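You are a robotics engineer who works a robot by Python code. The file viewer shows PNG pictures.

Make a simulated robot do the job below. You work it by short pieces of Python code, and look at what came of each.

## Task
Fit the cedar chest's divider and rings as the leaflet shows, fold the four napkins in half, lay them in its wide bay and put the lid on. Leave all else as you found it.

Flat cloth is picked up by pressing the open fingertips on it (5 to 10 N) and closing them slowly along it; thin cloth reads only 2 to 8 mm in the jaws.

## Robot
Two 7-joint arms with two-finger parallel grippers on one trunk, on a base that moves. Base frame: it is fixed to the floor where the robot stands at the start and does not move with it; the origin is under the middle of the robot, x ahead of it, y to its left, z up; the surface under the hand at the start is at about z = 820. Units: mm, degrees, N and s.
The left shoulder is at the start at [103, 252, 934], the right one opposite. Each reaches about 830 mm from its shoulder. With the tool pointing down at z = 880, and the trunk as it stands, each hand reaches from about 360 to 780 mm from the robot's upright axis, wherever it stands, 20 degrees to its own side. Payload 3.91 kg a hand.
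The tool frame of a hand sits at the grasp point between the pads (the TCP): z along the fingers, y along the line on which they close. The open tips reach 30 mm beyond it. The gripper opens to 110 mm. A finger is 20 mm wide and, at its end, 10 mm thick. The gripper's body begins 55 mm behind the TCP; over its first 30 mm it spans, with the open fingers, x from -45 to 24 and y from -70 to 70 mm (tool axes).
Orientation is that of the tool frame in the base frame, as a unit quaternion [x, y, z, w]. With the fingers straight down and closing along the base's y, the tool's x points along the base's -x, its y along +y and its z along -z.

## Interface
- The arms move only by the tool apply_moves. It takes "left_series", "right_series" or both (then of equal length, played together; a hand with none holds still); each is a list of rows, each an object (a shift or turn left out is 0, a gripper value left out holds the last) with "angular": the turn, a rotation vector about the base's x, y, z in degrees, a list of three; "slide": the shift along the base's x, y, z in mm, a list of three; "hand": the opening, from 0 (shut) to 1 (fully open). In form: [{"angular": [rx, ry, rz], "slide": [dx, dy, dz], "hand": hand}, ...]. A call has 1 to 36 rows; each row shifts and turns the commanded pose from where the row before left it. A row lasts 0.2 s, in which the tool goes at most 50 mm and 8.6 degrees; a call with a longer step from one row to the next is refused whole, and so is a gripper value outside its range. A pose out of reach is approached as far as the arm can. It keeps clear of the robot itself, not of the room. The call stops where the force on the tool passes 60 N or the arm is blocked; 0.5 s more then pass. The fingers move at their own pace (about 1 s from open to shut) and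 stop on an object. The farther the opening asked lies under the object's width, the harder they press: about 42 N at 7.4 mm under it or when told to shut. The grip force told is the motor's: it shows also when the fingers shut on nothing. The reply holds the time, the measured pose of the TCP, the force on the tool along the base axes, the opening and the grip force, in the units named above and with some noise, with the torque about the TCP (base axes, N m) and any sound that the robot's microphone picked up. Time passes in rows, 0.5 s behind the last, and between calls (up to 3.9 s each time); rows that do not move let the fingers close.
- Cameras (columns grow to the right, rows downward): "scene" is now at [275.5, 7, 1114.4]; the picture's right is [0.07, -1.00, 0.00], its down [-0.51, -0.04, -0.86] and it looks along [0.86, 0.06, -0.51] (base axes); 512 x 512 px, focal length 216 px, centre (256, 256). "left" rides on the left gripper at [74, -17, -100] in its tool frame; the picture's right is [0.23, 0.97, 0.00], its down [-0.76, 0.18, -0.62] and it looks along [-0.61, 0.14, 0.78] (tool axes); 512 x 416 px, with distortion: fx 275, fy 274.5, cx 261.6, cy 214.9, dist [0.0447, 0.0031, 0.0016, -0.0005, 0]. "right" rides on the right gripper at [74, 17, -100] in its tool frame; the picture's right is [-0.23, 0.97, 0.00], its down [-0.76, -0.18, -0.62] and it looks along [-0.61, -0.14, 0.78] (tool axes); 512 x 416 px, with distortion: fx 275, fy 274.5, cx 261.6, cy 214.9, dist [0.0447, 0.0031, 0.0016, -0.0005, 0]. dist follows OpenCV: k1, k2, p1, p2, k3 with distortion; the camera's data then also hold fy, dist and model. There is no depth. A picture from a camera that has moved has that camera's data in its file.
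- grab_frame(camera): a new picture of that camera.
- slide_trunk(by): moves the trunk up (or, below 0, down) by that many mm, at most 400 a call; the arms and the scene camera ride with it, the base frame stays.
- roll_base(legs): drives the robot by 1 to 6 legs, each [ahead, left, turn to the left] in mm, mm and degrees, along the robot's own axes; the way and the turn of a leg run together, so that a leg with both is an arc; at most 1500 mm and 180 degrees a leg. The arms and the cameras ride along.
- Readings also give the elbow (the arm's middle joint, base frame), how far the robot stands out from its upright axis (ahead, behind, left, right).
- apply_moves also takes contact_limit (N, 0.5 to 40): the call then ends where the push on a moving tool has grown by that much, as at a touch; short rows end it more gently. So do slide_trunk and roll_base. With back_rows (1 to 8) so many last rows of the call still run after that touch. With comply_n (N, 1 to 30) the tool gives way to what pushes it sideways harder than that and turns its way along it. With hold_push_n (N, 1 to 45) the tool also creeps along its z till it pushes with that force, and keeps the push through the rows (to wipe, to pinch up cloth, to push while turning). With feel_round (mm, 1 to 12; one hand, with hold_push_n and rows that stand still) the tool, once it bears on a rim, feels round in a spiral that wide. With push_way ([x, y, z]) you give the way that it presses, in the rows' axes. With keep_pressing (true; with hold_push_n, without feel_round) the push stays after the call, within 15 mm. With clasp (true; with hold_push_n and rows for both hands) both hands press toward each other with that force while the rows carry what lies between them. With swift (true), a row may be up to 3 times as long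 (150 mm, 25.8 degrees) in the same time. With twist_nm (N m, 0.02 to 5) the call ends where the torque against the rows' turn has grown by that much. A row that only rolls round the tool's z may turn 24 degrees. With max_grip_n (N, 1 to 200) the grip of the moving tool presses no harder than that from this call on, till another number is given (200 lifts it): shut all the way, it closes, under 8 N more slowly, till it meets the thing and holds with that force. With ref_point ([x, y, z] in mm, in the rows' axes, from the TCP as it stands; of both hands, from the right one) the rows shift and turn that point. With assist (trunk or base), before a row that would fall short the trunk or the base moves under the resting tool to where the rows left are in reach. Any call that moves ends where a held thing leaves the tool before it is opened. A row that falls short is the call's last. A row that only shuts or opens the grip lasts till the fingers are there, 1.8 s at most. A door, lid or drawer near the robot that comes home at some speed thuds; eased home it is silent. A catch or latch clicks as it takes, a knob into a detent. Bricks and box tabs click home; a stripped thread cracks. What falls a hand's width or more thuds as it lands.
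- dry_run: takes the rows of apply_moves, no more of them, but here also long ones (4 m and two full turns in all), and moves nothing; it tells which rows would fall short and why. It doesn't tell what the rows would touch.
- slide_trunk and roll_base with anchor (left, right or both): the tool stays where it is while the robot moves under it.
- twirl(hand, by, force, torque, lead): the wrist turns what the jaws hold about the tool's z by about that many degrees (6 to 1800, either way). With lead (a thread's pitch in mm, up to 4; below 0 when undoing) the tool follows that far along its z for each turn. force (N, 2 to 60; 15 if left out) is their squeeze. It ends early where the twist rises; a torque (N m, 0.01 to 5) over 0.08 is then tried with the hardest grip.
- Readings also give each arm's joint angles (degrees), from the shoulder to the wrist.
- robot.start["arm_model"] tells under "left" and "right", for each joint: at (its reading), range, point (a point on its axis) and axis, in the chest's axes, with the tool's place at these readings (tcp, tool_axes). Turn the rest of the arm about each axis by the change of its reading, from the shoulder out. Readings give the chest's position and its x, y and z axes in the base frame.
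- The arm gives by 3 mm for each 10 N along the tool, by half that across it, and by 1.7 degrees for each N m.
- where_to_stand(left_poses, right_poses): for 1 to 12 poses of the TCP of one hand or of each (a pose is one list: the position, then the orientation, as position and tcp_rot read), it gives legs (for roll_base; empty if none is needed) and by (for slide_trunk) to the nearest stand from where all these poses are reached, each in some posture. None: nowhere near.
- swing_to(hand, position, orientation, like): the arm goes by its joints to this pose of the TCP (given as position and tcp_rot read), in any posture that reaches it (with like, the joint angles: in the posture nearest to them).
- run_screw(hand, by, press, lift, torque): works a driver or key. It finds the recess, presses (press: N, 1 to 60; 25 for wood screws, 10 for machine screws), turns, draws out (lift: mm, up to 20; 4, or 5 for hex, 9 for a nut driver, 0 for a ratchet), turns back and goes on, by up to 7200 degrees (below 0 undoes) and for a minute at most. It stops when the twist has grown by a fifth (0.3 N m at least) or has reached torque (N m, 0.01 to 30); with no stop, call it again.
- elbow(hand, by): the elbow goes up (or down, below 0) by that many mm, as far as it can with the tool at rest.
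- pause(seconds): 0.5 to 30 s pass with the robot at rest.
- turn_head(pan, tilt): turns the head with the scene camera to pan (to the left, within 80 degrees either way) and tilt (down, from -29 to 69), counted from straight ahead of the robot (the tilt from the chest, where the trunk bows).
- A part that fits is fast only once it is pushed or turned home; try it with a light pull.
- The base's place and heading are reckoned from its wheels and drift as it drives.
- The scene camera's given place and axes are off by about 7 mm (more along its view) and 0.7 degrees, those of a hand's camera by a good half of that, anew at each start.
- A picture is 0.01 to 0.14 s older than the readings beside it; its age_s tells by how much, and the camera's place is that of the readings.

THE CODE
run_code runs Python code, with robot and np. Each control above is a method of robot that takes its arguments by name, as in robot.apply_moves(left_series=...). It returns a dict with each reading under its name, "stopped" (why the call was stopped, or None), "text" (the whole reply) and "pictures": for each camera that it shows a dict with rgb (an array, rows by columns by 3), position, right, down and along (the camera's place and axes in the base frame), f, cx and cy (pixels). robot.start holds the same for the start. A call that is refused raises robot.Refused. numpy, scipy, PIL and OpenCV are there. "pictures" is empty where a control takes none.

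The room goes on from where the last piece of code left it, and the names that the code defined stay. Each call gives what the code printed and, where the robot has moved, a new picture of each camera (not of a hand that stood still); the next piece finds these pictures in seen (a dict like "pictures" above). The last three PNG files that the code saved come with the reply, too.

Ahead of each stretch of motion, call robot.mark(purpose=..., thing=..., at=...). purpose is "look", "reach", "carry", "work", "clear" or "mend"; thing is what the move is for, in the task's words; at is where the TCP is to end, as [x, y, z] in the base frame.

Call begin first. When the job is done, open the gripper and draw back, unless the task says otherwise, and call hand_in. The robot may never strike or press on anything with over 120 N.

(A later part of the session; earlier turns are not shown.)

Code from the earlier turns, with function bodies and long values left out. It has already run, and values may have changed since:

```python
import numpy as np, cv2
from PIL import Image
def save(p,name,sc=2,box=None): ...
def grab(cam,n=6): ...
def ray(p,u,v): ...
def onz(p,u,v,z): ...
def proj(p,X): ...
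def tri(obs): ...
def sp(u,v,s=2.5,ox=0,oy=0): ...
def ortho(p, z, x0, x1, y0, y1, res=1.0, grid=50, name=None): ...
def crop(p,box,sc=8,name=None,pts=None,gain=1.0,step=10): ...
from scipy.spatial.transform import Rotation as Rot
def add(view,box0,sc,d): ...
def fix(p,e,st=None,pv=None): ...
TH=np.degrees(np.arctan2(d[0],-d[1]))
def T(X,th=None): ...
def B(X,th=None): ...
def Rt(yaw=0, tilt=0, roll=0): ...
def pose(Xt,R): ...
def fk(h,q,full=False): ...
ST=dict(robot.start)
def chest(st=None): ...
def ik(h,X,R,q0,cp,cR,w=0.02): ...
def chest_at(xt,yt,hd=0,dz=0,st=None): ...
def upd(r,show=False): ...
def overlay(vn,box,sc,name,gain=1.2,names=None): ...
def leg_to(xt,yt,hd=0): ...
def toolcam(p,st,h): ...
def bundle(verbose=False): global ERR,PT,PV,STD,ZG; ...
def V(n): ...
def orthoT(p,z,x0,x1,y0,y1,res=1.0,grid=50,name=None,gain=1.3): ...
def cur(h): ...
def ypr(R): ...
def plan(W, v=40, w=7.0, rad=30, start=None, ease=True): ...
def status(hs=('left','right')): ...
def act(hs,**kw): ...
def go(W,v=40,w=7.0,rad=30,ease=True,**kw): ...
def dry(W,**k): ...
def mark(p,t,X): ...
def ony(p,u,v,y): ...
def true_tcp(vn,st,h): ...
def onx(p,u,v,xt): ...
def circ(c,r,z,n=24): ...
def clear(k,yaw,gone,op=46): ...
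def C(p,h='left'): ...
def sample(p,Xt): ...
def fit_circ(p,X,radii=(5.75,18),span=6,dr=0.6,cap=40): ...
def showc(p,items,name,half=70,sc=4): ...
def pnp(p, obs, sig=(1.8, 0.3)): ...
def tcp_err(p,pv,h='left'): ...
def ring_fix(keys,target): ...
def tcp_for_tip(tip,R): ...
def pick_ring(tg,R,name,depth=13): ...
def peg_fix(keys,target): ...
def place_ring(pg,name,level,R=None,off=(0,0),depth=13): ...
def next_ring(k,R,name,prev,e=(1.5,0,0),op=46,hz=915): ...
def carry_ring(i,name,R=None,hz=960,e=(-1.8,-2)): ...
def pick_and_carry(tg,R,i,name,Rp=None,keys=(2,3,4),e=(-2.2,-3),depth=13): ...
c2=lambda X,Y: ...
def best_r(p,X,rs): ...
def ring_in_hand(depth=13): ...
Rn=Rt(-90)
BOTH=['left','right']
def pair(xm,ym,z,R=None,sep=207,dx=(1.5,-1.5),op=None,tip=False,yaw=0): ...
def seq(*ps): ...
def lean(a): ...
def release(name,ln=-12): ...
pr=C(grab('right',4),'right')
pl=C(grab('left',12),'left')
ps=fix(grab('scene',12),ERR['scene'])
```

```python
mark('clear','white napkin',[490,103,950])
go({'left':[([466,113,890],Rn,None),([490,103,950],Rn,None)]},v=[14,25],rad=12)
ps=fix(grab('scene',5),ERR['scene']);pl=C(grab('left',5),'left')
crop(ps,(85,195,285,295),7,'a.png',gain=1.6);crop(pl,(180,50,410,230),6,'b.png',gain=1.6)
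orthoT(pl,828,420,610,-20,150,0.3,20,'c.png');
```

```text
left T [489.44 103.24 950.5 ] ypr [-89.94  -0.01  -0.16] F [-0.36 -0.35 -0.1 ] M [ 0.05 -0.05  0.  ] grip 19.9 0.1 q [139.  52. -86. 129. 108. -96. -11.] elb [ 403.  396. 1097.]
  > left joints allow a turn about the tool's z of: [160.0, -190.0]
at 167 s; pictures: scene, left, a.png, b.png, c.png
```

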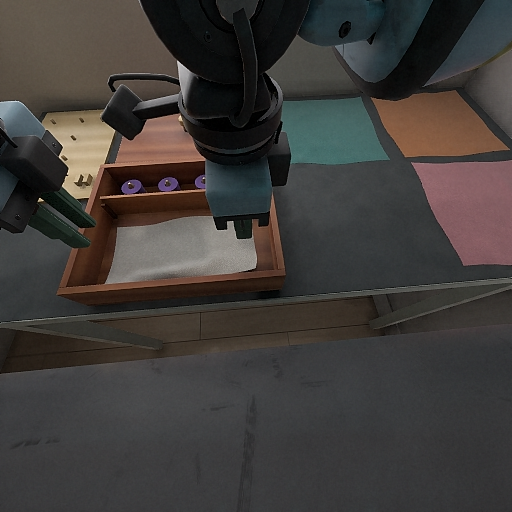

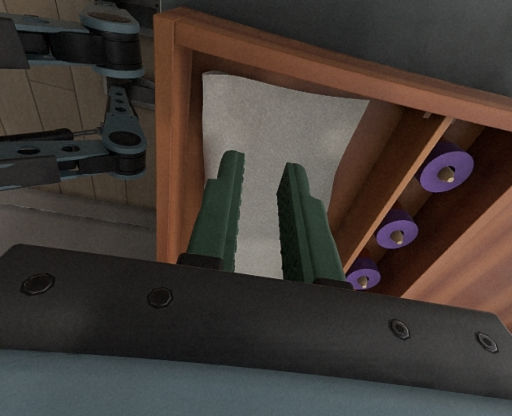

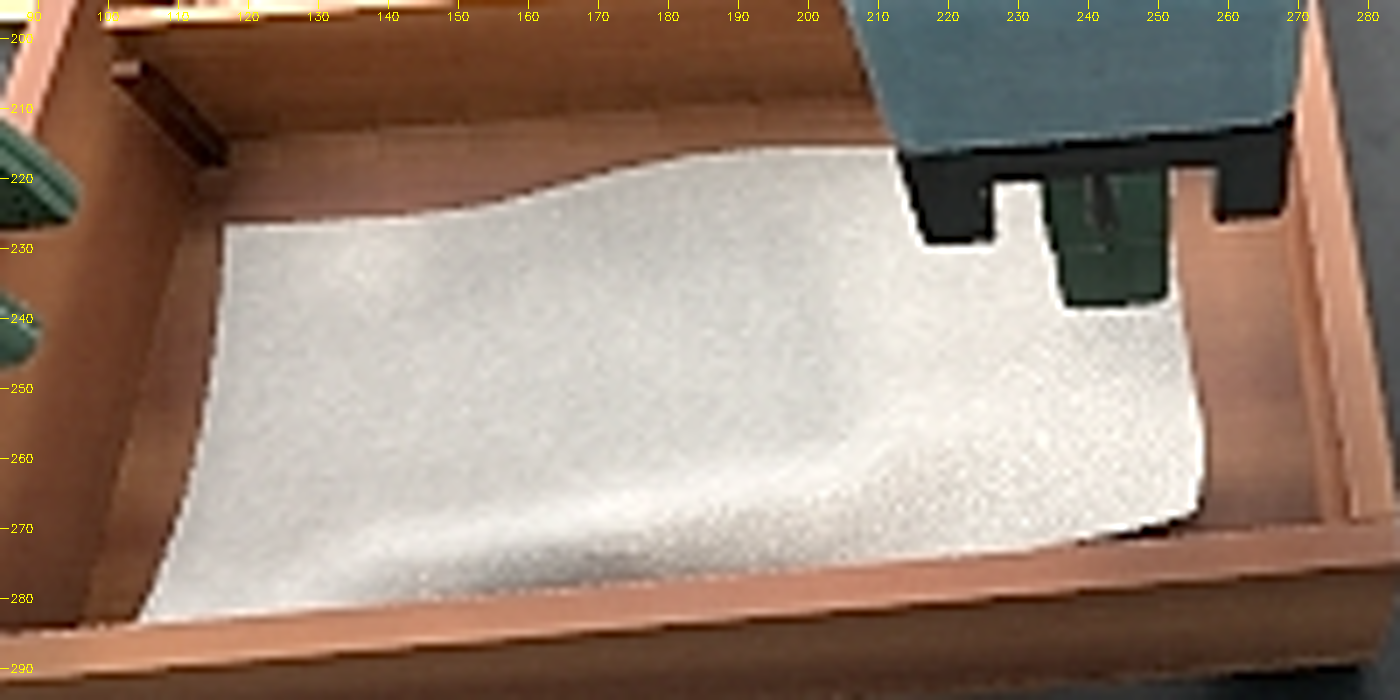

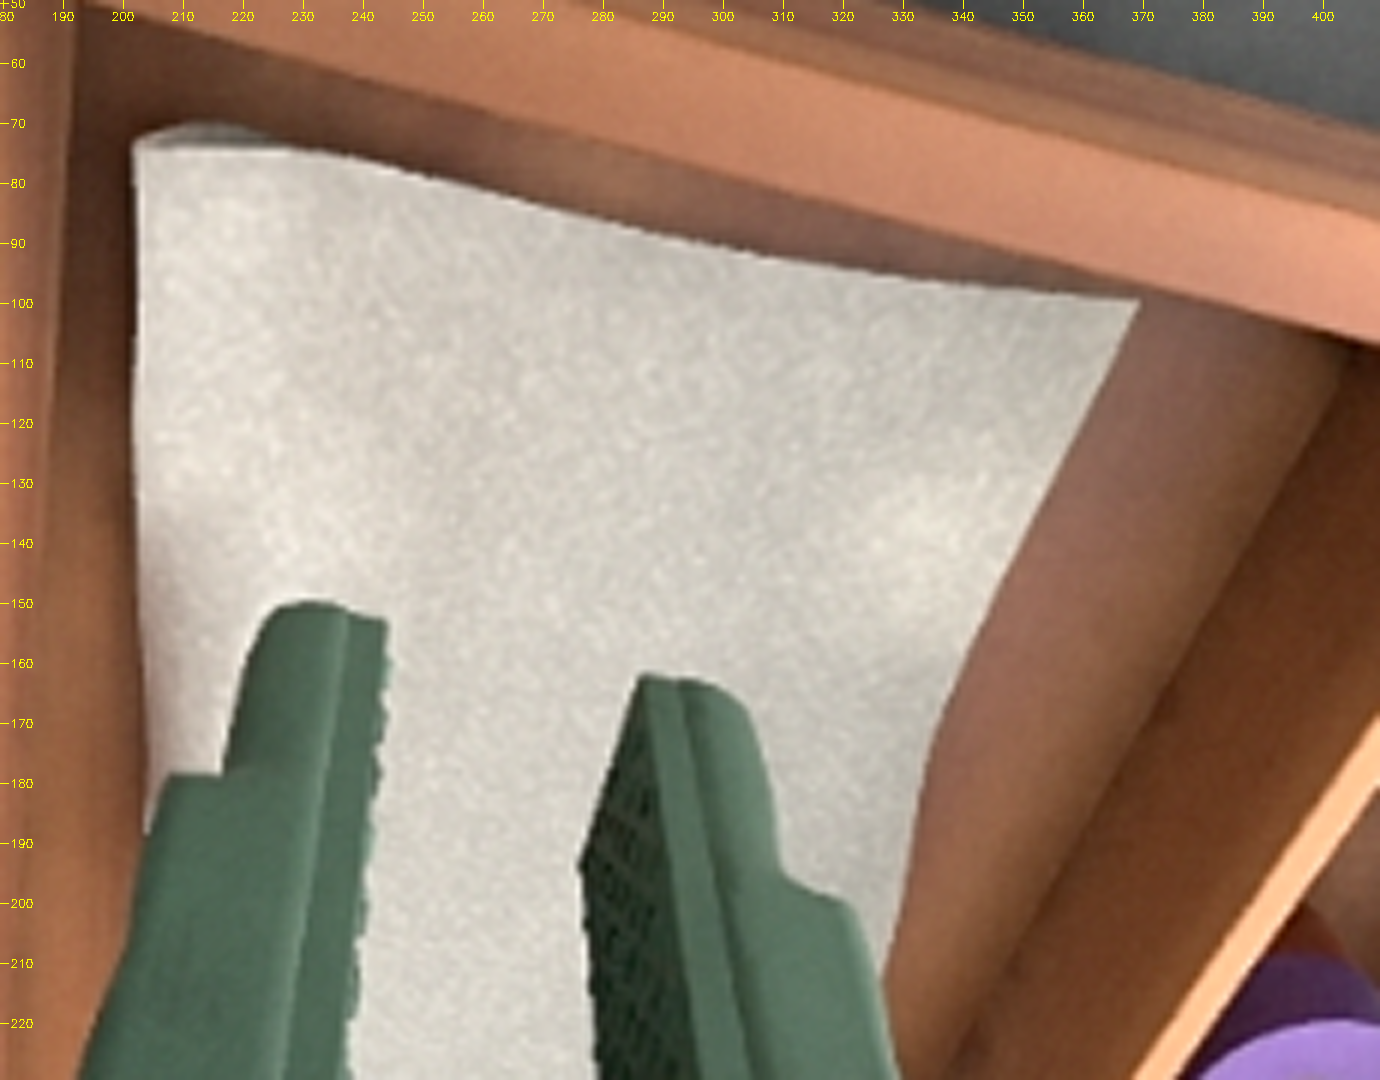

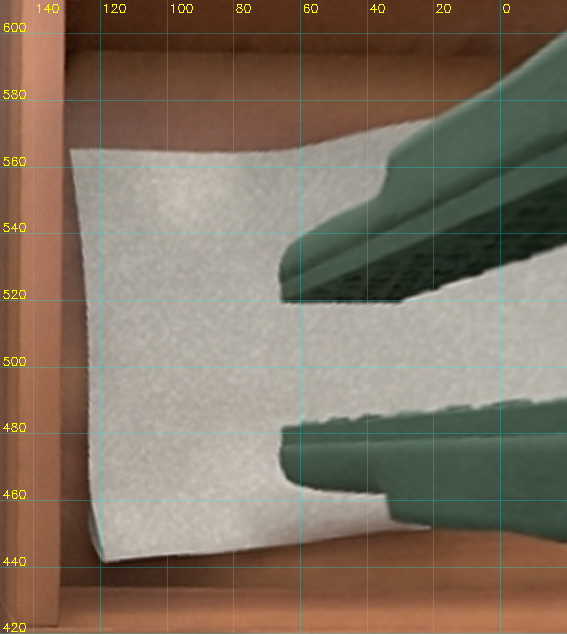

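```python
def base_xy(): return T(ST['robot x, y, heading'][:2])
def base_hd(): return ST['robot x, y, heading'][2]-TH
def preroll(X,R,stand):
    # where a pose must be now, so that it is (X,R) after the base has gone to the stand
    dh=base_hd()-stand[2];Rz=Rot.from_euler('z',dh,degrees=True);X=np.array(X,float)
    return Rz.apply(X-[stand[0],stand[1],0])+np.r_[base_xy(),0],Rz*R
def drive(stand,**k):
    r=upd(robot.roll_base(legs=[leg_to(*stand)],**k));status();print('base',base_xy(),round(base_hd(),2),ST['stands out']);return r
stand=(205,-250,0)
tl,tr=[837,-220,950],[829,-428,950]
W={'left':[(*preroll(tl,Rn,stand),40)],'right':[(*preroll(tr,Rn,stand),40)]}
Wt={'left':W['left']+[preroll([837,-220,848],Rn,stand),preroll([837,-220,965],Rn,stand),preroll([705,-50,1040],Rn,stand)],'right':W['right']+[preroll([829,-428,848],Rn,stand),preroll([829,-428,965],Rn,stand),preroll([705,-258,1040],Rn,stand)]}
t=robot.dry_run(**plan(Wt,v=45,rad=0))['text'];print(t);assert 'every row' in t
mark('reach','teal napkin',tl)
go(W,v=40)
r=drive(stand)
pl=C(grab('left',3),'left');pr=C(grab('right',3),'right')
Image.fromarray(np.hstack([orthoT(pl,820.5,690,990,-400,-160,0.4,20),orthoT(pr,821,690,990,-500,-300,0.4,20)])).save('a.png')
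```

```text
every row is in reach
left T [728.8  -71.41 949.7 ] ypr [-90.42   0.13  -0.5 ] F [-0.23 -0.17 -0.1 ] M [ 0.03 -0.03  0.  ] grip 40.0 0.1 q [134.   2. -89.  51.  98. -98. -42.] elb [ 508.  138. 1095.]
right T [ 719.18 -277.9   949.7 ] ypr [-89.94   0.21  -0.42] F [0.31 0.05 0.4 ] M [-0.01  0.03 -0.01] grip 39.8 0.1 q [136.  26. -93.  71. -80.  97. -46.] elb [ 482. -470. 1102.]
  > left joints allow a turn about the tool's z of: [130.0, -210.0]
  > right joints allow a turn about the tool's z of: [220.0, -120.0]
left T [ 838.11 -222.66  950.1 ] ypr [-90.19   0.22  -0.26] F [-0.09 -0.59 -0.1 ] M [ 0.1  -0.01  0.01] grip 40.0 0.0 q [134.   3. -89.  51.  98. -98. -41.] elb [ 617.  -14. 1095.]
right T [ 829.96 -430.08  950.2 ] ypr [-89.78   0.31  -0.19] F [0.06 0.4  0.2 ] M [-0.04  0.01 -0.01] grip 39.8 0.0 q [137.  26. -93.  71. -80.  96. -45.] elb [ 594. -624. 1102.]
base [ 207.41 -252.97] 0.14 [690.0, 320.0, 310.0, 440.0]
at 171 s; pictures: scene, right, left, a.png
```

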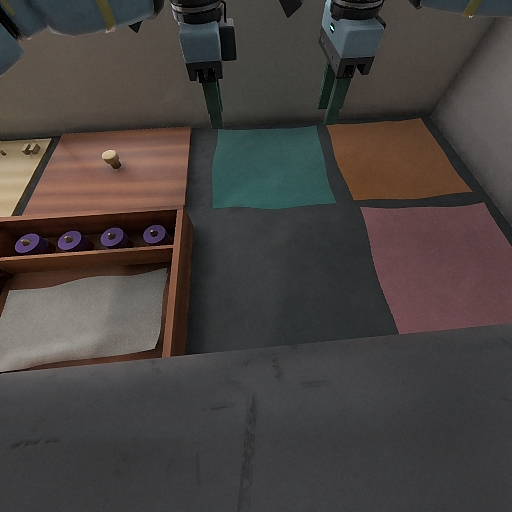

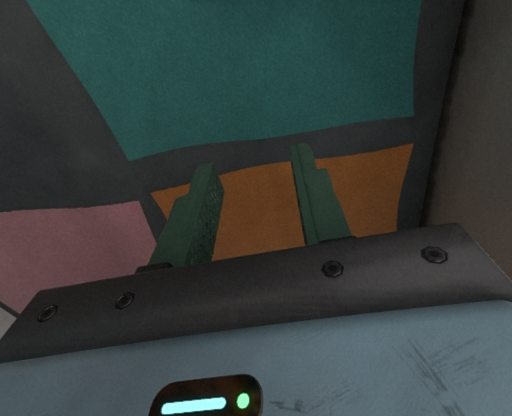

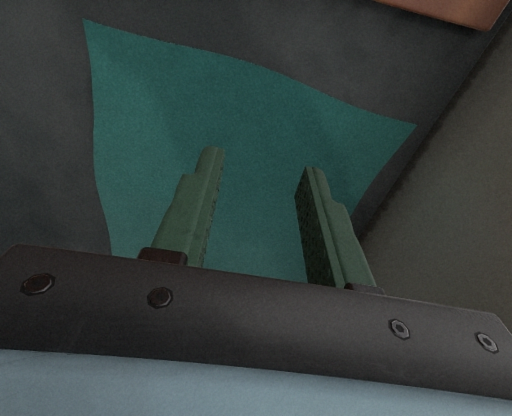

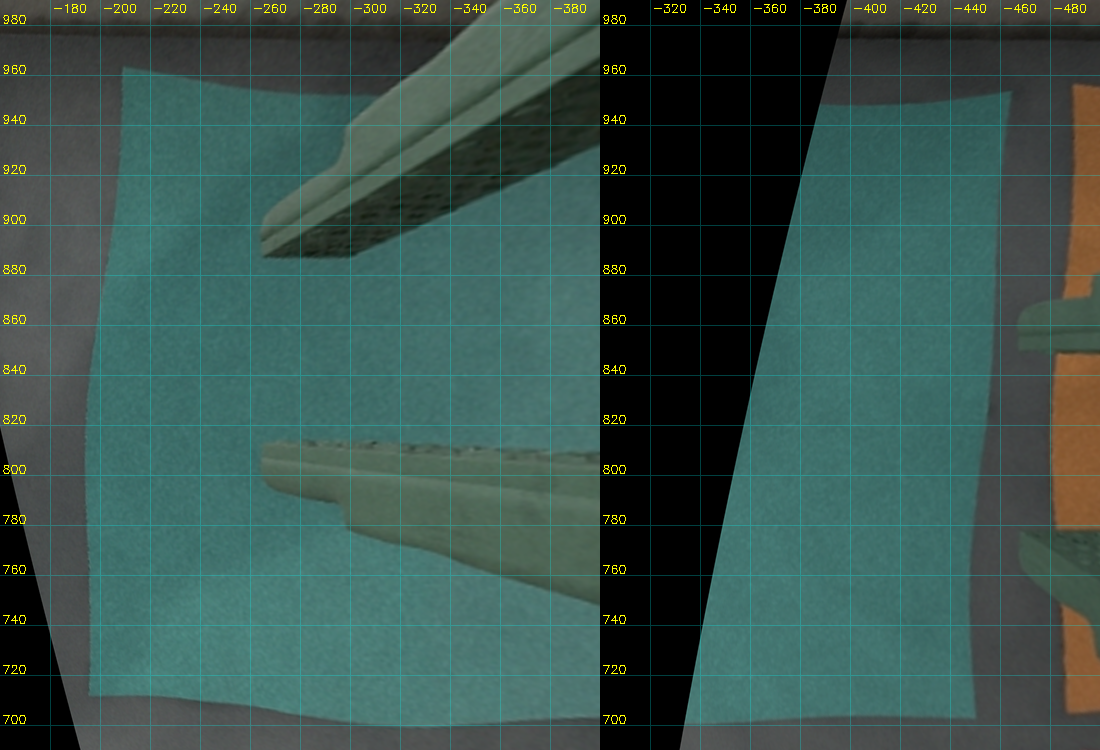

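```python
def Rh(yaw=0,ln=0,tilt=0):
    # both hands' napkin orientation: yaw about z, lean about the fold line, tilt about the closing line
    return Rot.from_euler('z',yaw,degrees=True)*Rot.from_rotvec(B([0,ln,0]),degrees=True)*Rt(-90,tilt)
def pinch(name,tl,tr,yaw,tilt=0,z=824,ln=(-0.35,0),**kw):
    Rl,Rr=Rh(yaw,ln[0],tilt),Rh(yaw,ln[1],tilt);Xl,Xr=tcp_for_tip([*tl,z],Rl),tcp_for_tip([*tr,z],Rr)
    mark('reach',name,Xl);go({'left':[(Xl,Rl,None)],'right':[(Xr,Rr,None)]},v=25)
    act(BOTH,left_series=[{}]*5,right_series=[{}]*5,hold_push_n=7,**kw)
    if min(ST[h+'_wrist_force'][2] for h in BOTH)<4: print('no touch');return
    mark('work',name,Xl);cl=[{'hand':w/110} for w in(35,30,25,20,15,10,5,0)]+[{}]
    return act(BOTH,left_series=cl,right_series=cl,hold_push_n=7,**kw)
r=pinch('teal napkin',(836.5,-220.5),(826.5,-431),-2.9)
pl=C(grab('left',2),'left');pr=C(grab('right',2),'right')
Image.fromarray(np.hstack([orthoT(pl,820.5,690,990,-330,-160,0.45,20),orthoT(pr,821.5,690,990,-490,-340,0.45,20)])).save('a.png')
```

```text
left T [ 837.71 -221.28  853.9 ] ypr [-92.7    0.19   0.48] F [-0.19 -0.58  0.1 ] M [ 0.09 -0.02  0.01] grip 40.0 0.1 q [126.   6. -92.  58.  93. -89. -41.] elb [ 623.    3. 1046.]
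right T [ 827.01 -431.44  854.1 ] ypr [-92.95  -0.01  -0.16] F [ 0.05  0.3  -0.2 ] M [-0.04  0.02  0.  ] grip 39.8 0.0 q [128.  28. -96.  76. -85.  88. -40.] elb [ 596. -635. 1055.]
  > left joints allow a turn about the tool's z of: [130.0, -210.0]
  > right joints allow a turn about the tool's z of: [210.0, -130.0]
left T [ 837.4  -221.33  852.3 ] ypr [-92.7    0.11   0.56] F [ 1.31 -0.71  7.3 ] M [ 0.15  0.08 -0.01] grip 39.8 0.1 q [126.   5. -92.  57.  92. -89. -41.] elb [ 623.    2. 1045.]
right T [ 825.81 -431.35  852.7 ] ypr [-92.86  -0.08   0.09] F [0.6  1.22 6.8 ] M [-0.03 -0.03  0.01] grip 40.0 0.5 q [128.  29. -96.  76. -86.  87. -40.] elb [ 596. -636. 1054.]
  > left_mean force: [0.92, -0.68, 5.61]
  > right_mean force: [0.23, 1.07, 5.25]
  > left joints allow a turn about the tool's z of: [130.0, -210.0]
  > right joints allow a turn about the tool's z of: [210.0, -130.0]
left T [ 836.57 -222.11  852.4 ] ypr [-93.02   0.27   0.55] F [-0.28 -1.78  8.4 ] M [ 0.01 -0.07  0.  ] grip 2.0 41.6 q [126.   6. -92.  58.  92. -89. -41.] elb [ 623.    2. 1044.]
right T [ 825.74 -431.14  852.7 ] ypr [-92.86  -0.31   0.34] F [1.34 2.12 6.3 ] M [-0.04 -0.    0.02] grip 2.0 42.1 q [128.  29. -95.  76. -86.  87. -40.] elb [ 595. -637. 1054.]
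  > left_mean force: [-1.35, -1.07, 6.86]
  > right_mean force: [-0.84, 1.13, 6.89]
  > left joints allow a turn about the tool's z of: [130.0, -210.0]
  > right joints allow a turn about the tool's z of: [210.0, -130.0]
at 178 s; pictures: scene, right, left, a.png
```

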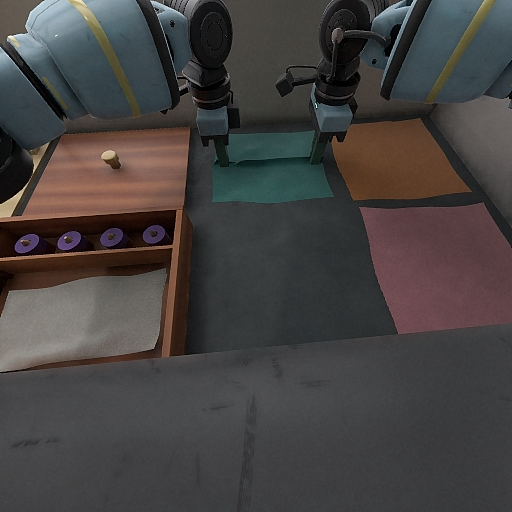

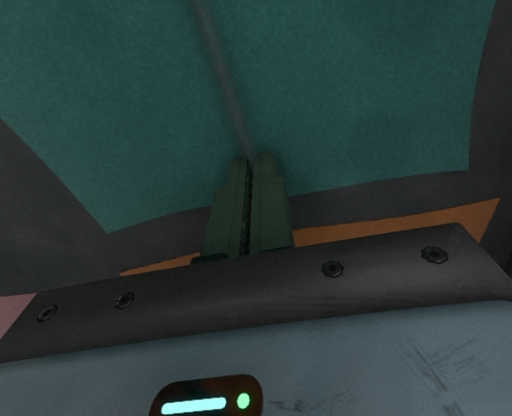

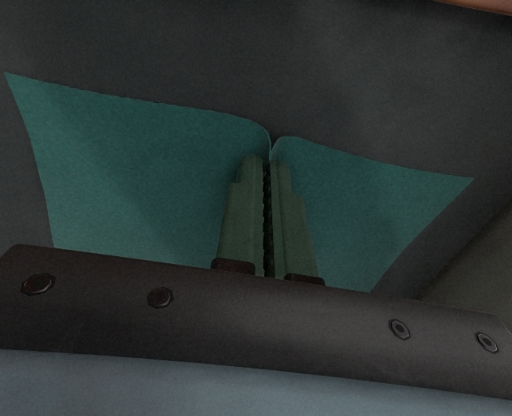

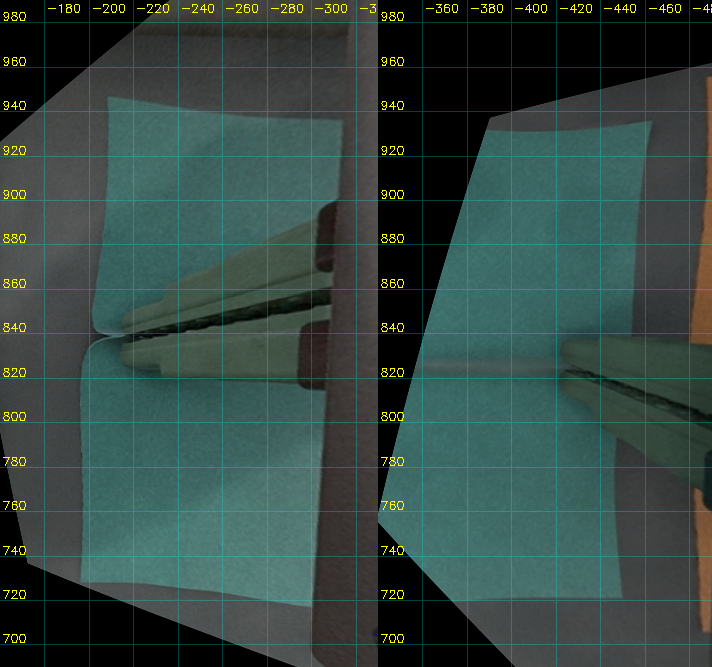

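```python
LAY=(97,-98,0)
def pre_pair(p,stand): return {h:(*preroll(p[h][0],p[h][1],stand),p[h][2]) for h in BOTH}
S=208.5
W=seq(pair(831.3,-326.5,975,Rh(-2.9),sep=S,dx=(0,0),yaw=-2.9),pair(790,-290,1045,sep=S),pre_pair(pair(594,-2,1045,sep=S),LAY))
a=plan(W,v=[18,22,26],rad=[20,25]);t=robot.dry_run(**a)['text'];print(t);assert 'every row' in t
mark('work','teal napkin',W['left'][-1][0]);act(BOTH,**a)
assert min(ST[h+'_grip_width'] for h in BOTH)>1
mark('carry','teal napkin',[595,102,1045]);r=drive(LAY)
```

```text
every row is in reach
left T [ 706.46  -51.74 1040.3 ] ypr [-89.62  -0.01  -0.16] F [-0.26 -3.    0.  ] M [ 0.01 -0.02 -0.01] grip 2.0 41.7 q [ 146.   40.  -86.   98.  110. -106.  -28.] elb [ 542.  193. 1138.]
right T [ 702.49 -260.92 1040.2 ] ypr [-90.1   -0.01  -0.16] F [0.6  2.54 0.  ] M [ 0.07  0.07 -0.01] grip 2.0 42.4 q [145.  12. -85.  84. -70. 102. -15.] elb [ 598. -543. 1159.]
  > left joints allow a turn about the tool's z of: [140.0, -210.0]
  > right joints allow a turn about the tool's z of: [200.0, -160.0]
left T [ 591.95  108.31 1039.9 ] ypr [-89.37  -0.03  -0.32] F [-0.35 -2.88 -0.1 ] M [-0.02 -0.06 -0.01] grip 2.0 42.2 q [ 146.   40.  -86.   98.  110. -106.  -28.] elb [ 426.  353. 1138.]
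right T [ 589.92 -100.77 1039.4 ] ypr [-89.53   0.22  -0.26] F [-0.03  2.43 -0.3 ] M [ 0.05 -0.02 -0.01] grip 2.0 42.2 q [145.  12. -85.  83. -70. 102. -16.] elb [ 485. -381. 1158.]
base [ 90.42 -93.24] 0.64 [560.0, 320.0, 510.0, 350.0]
at 184 s; pictures: scene, right, left
```

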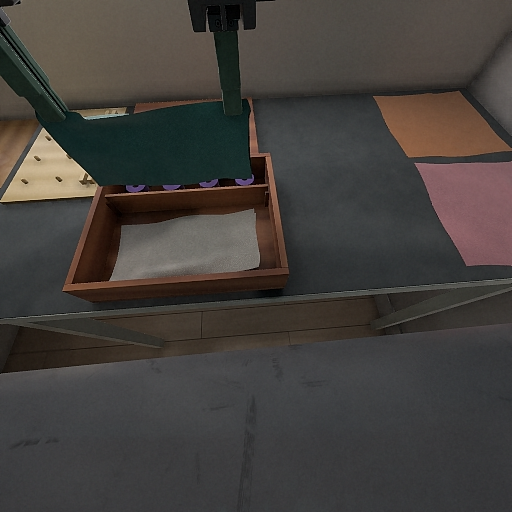

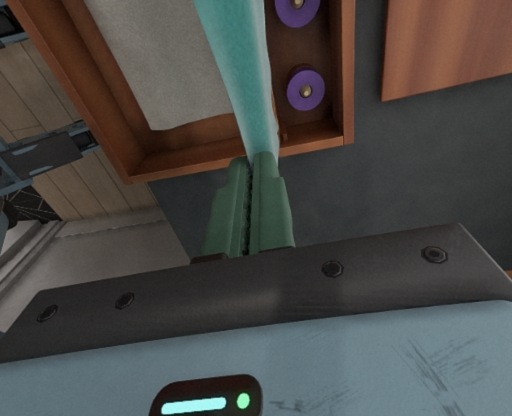

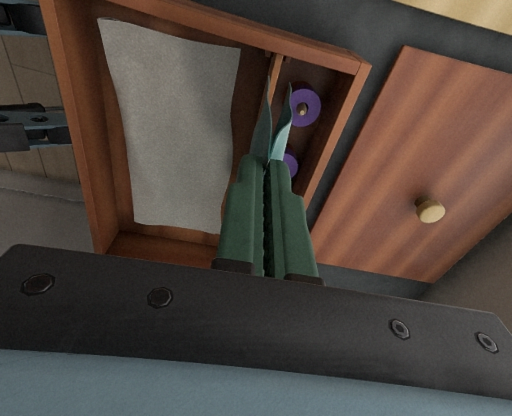

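```python
ps=fix(grab('scene',4),ERR['scene']);pl=C(grab('left',4),'left');pr=C(grab('right',4),'right')
Image.fromarray(np.hstack([orthoT(pl,880,410,690,-40,170,0.4,20),orthoT(pr,880,410,690,-180,-20,0.4,20)])).save('a.png')
crop(ps,(40,90,300,300),5,'b.png',gain=1.8);crop(pl,(220,40,340,180),7,'c.png',gain=1.8);
```

```text
at 186 s; pictures: a.png, b.png, c.png
```

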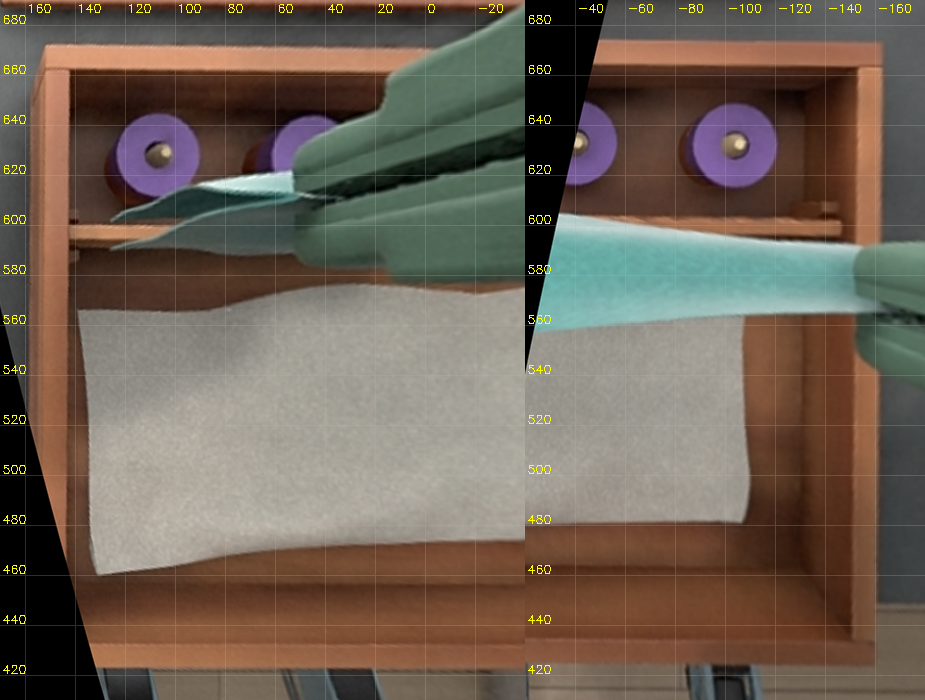

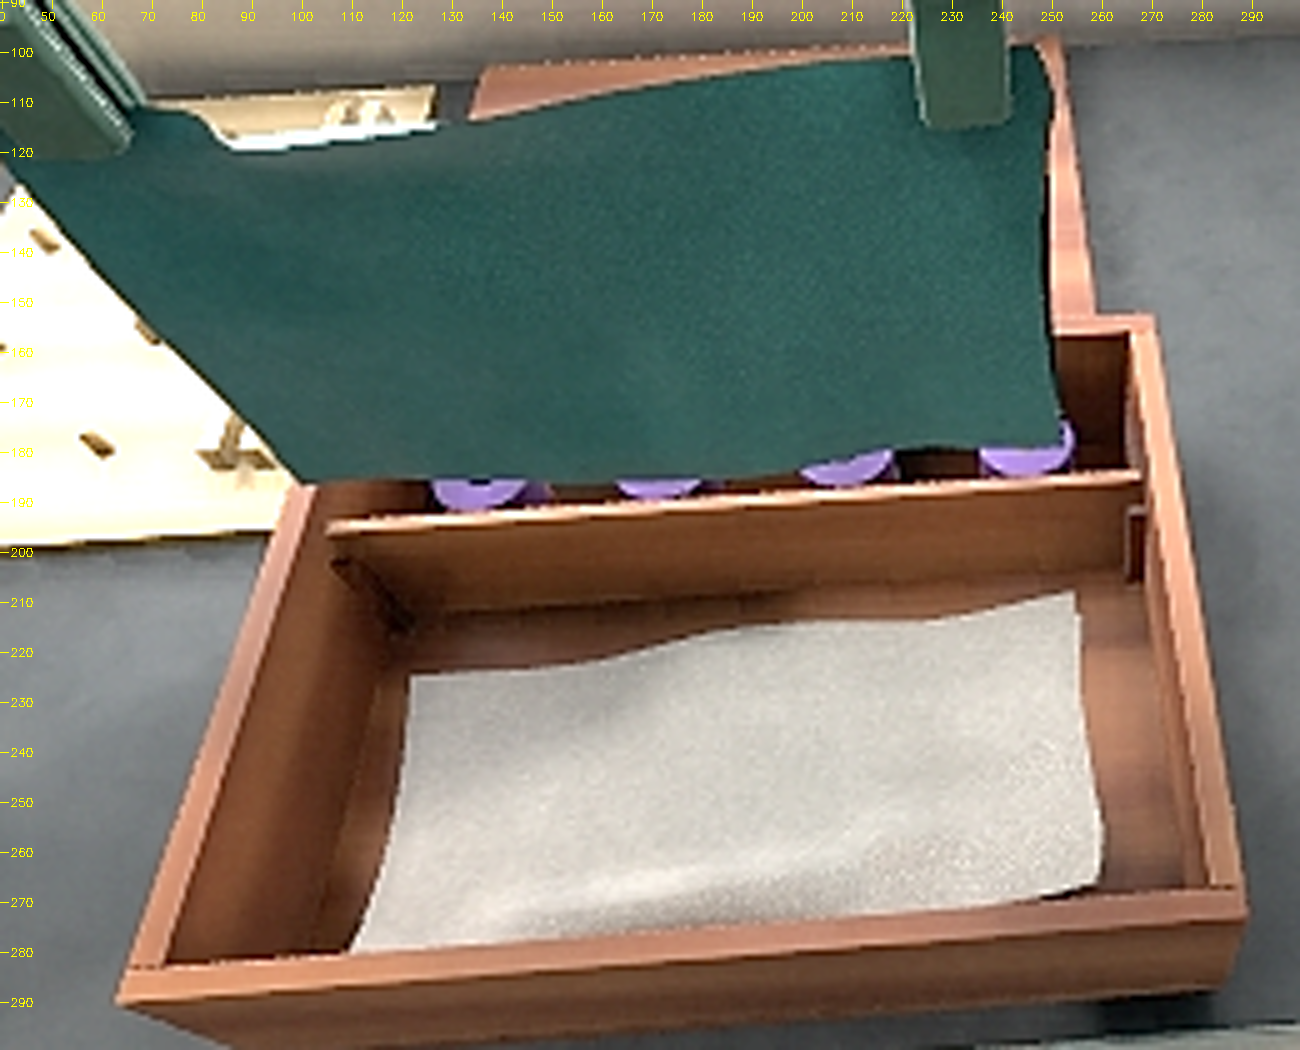

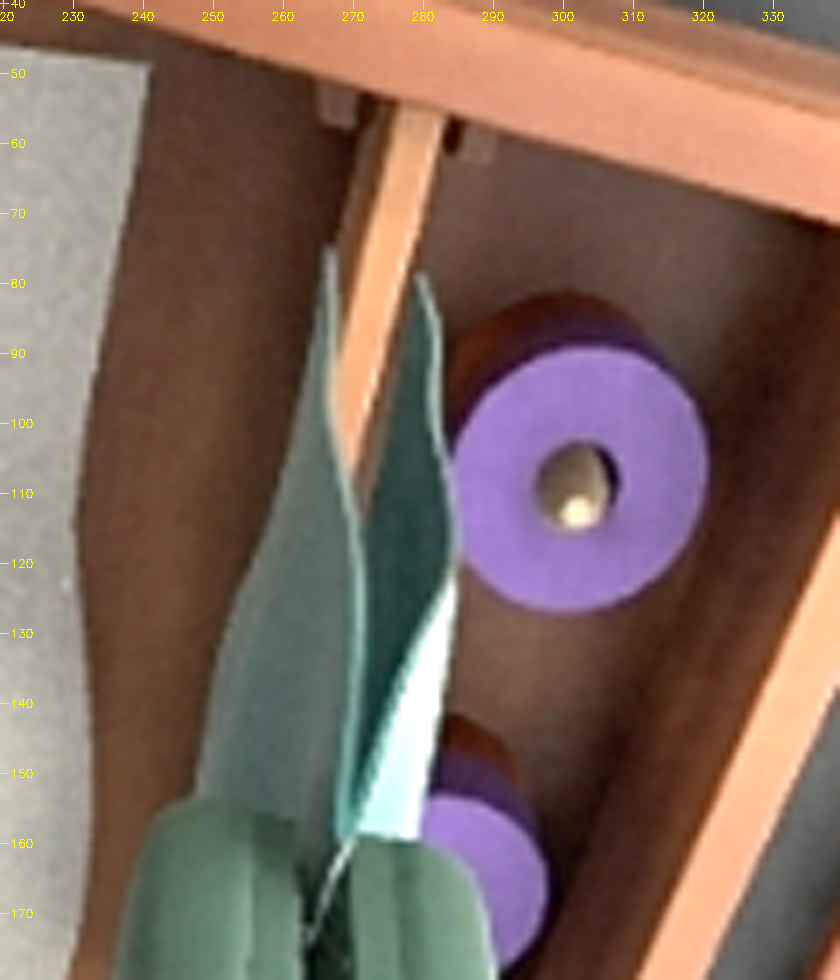

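```python
def lay(name,xd,xw,ym,dx,zf,zend,S,ln=10,tilt=0):
    # xd: divider's near face, xw: near wall's inner face, zf: fingertip height at which the edges touch
    k=dict(sep=S,dx=dx,tip=True)
    W=seq(pair(xd-21,ym,zf+50,**k),pair(xd-1,ym,zf+4,**k),pair(xd-26,ym,zf-14,lean(-2),**k),pair(xw+37,ym,zend,lean(-ln),**k))
    a=plan(W,v=[16,12,11,13],rad=[12,5,12]);t=robot.dry_run(**a)['text'];assert 'every row' in t,t
    mark('carry',name,W['left'][-1][0]);return act(BOTH,**a)
print([onx(ps,*sp(*q,5,40,90),589) for q in[(303,483),(700,478),(1062,444)]])
r=lay('teal napkin',595.5,433.3,-4.5,(-1,1.5),937,838,208)
```

```text
[array([589.  , 127.67, 901.55]), array([589.  ,   3.43, 892.28]), array([ 589.  , -117.82,  896.4 ])]
left T [463.15 100.15 867.8 ] ypr [-90.09   0.3   10.23] F [-0.05 -1.61  0.1 ] M [-0.03  0.   -0.01] grip 2.0 42.5 q [132.  53. -94. 142.  85. -87.  -0.] elb [ 396.  408. 1066.]
right T [ 465.82 -108.65  867.8 ] ypr [-90.14  -0.13  10.02] F [ 0.23  1.48 -0.3 ] M [0.05 0.04 0.  ] grip 2.0 41.7 q [136.  16. -96. 125. -92.  84.  19.] elb [ 498. -407. 1098.]
  > left joints allow a turn about the tool's z of: [170.0, -170.0]
  > right joints allow a turn about the tool's z of: [150.0, -190.0]
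at 191 s; pictures: scene, right, left
```

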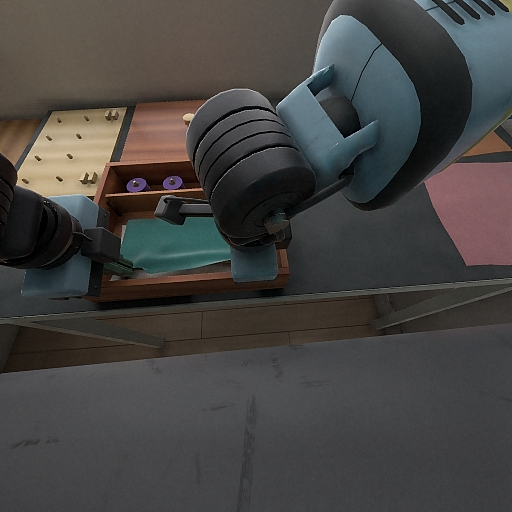

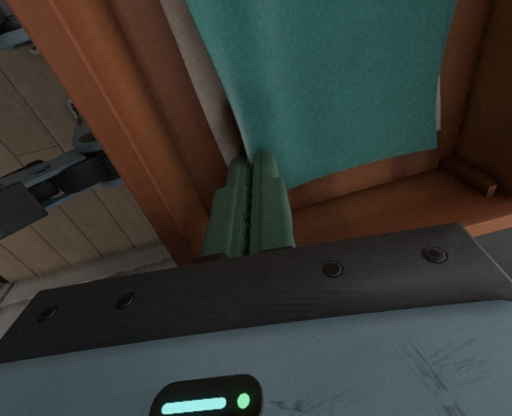

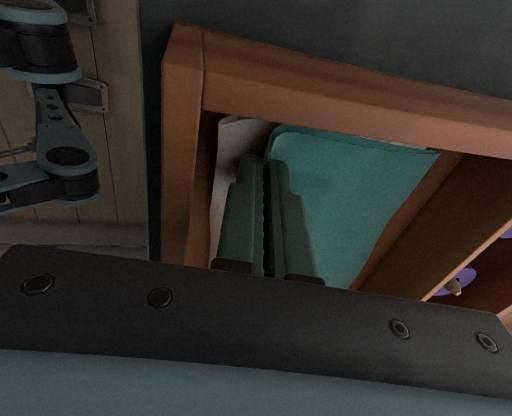

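```python
def release(name,ln=-10,op=16):
    xl,Rl=cur('left');xr,Rr=cur('right');ax=-T(lean(ln).apply([0,0,1]))
    mark('clear',name,xl+[25,0,82])
    act(BOTH,left_series=[{'hand':op/110}],right_series=[{'hand':op/110}])
    W={h:[(x+ax*26,R,None),(x+[25,0,82],lean(-2),None)] for h,x,R in(('left',xl,Rl),('right',xr,Rr))}
    return go(W,v=[12,25],rad=10)
def inspect(z=832):
    global ps,pl,pr
    ps=fix(grab('scene',5),ERR['scene']);pl=C(grab('left',5),'left');pr=C(grab('right',5),'right')
    crop(ps,(85,195,285,295),7,'a.png',gain=1.8);crop(pl,(180,50,410,230),6,'b.png',gain=1.8)
    Image.fromarray(np.hstack([orthoT(pl,z,420,610,-20,150,0.3,20,gain=1.6),orthoT(pr,z,420,610,-160,-20,0.3,20,gain=1.6)])).save('c.png')
r=release('teal napkin');inspect()
```

```text
left T [463.07 100.27 867.7 ] ypr [-90.07   0.12  10.08] F [-0.16 -0.38 -0.1 ] M [ 0.05 -0.03  0.01] grip 16.0 0.1 q [132.  53. -94. 142.  85. -87.  -0.] elb [ 396.  407. 1066.]
right T [ 465.81 -108.75  867.8 ] ypr [-90.15  -0.04  10.09] F [ 0.23  0.17 -0.3 ] M [-0.03  0.03 -0.01] grip 16.0 0.1 q [136.  16. -96. 125. -92.  84.  20.] elb [ 498. -407. 1098.]
  > left_mean force: [-0.06, -0.63, -0.03]
  > right_mean force: [0.26, 0.5, -0.3]
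  > left joints allow a turn about the tool's z of: [170.0, -170.0]
  > right joints allow a turn about the tool's z of: [150.0, -190.0]
left T [488.94  99.98 950.2 ] ypr [-89.94  -0.01   1.95] F [-0.15 -0.28 -0.1 ] M [ 0.03 -0.04  0.  ] grip 16.0 0.0 q [140.  50. -87. 129. 106. -95. -10.] elb [ 400.  395. 1104.]
right T [ 490.34 -109.13  949.5 ] ypr [-89.94  -0.16   2.13] F [0.26 0.36 0.2 ] M [-0.05  0.04 -0.01] grip 16.0 0.0 q [140.  18. -87. 114. -75.  91.   6.] elb [ 489. -418. 1127.]
  > left joints allow a turn about the tool's z of: [160.0, -190.0]
  > right joints allow a turn about the tool's z of: [180.0, -180.0]
at 194 s; pictures: scene, right, left, a.png, b.png, c.png
```

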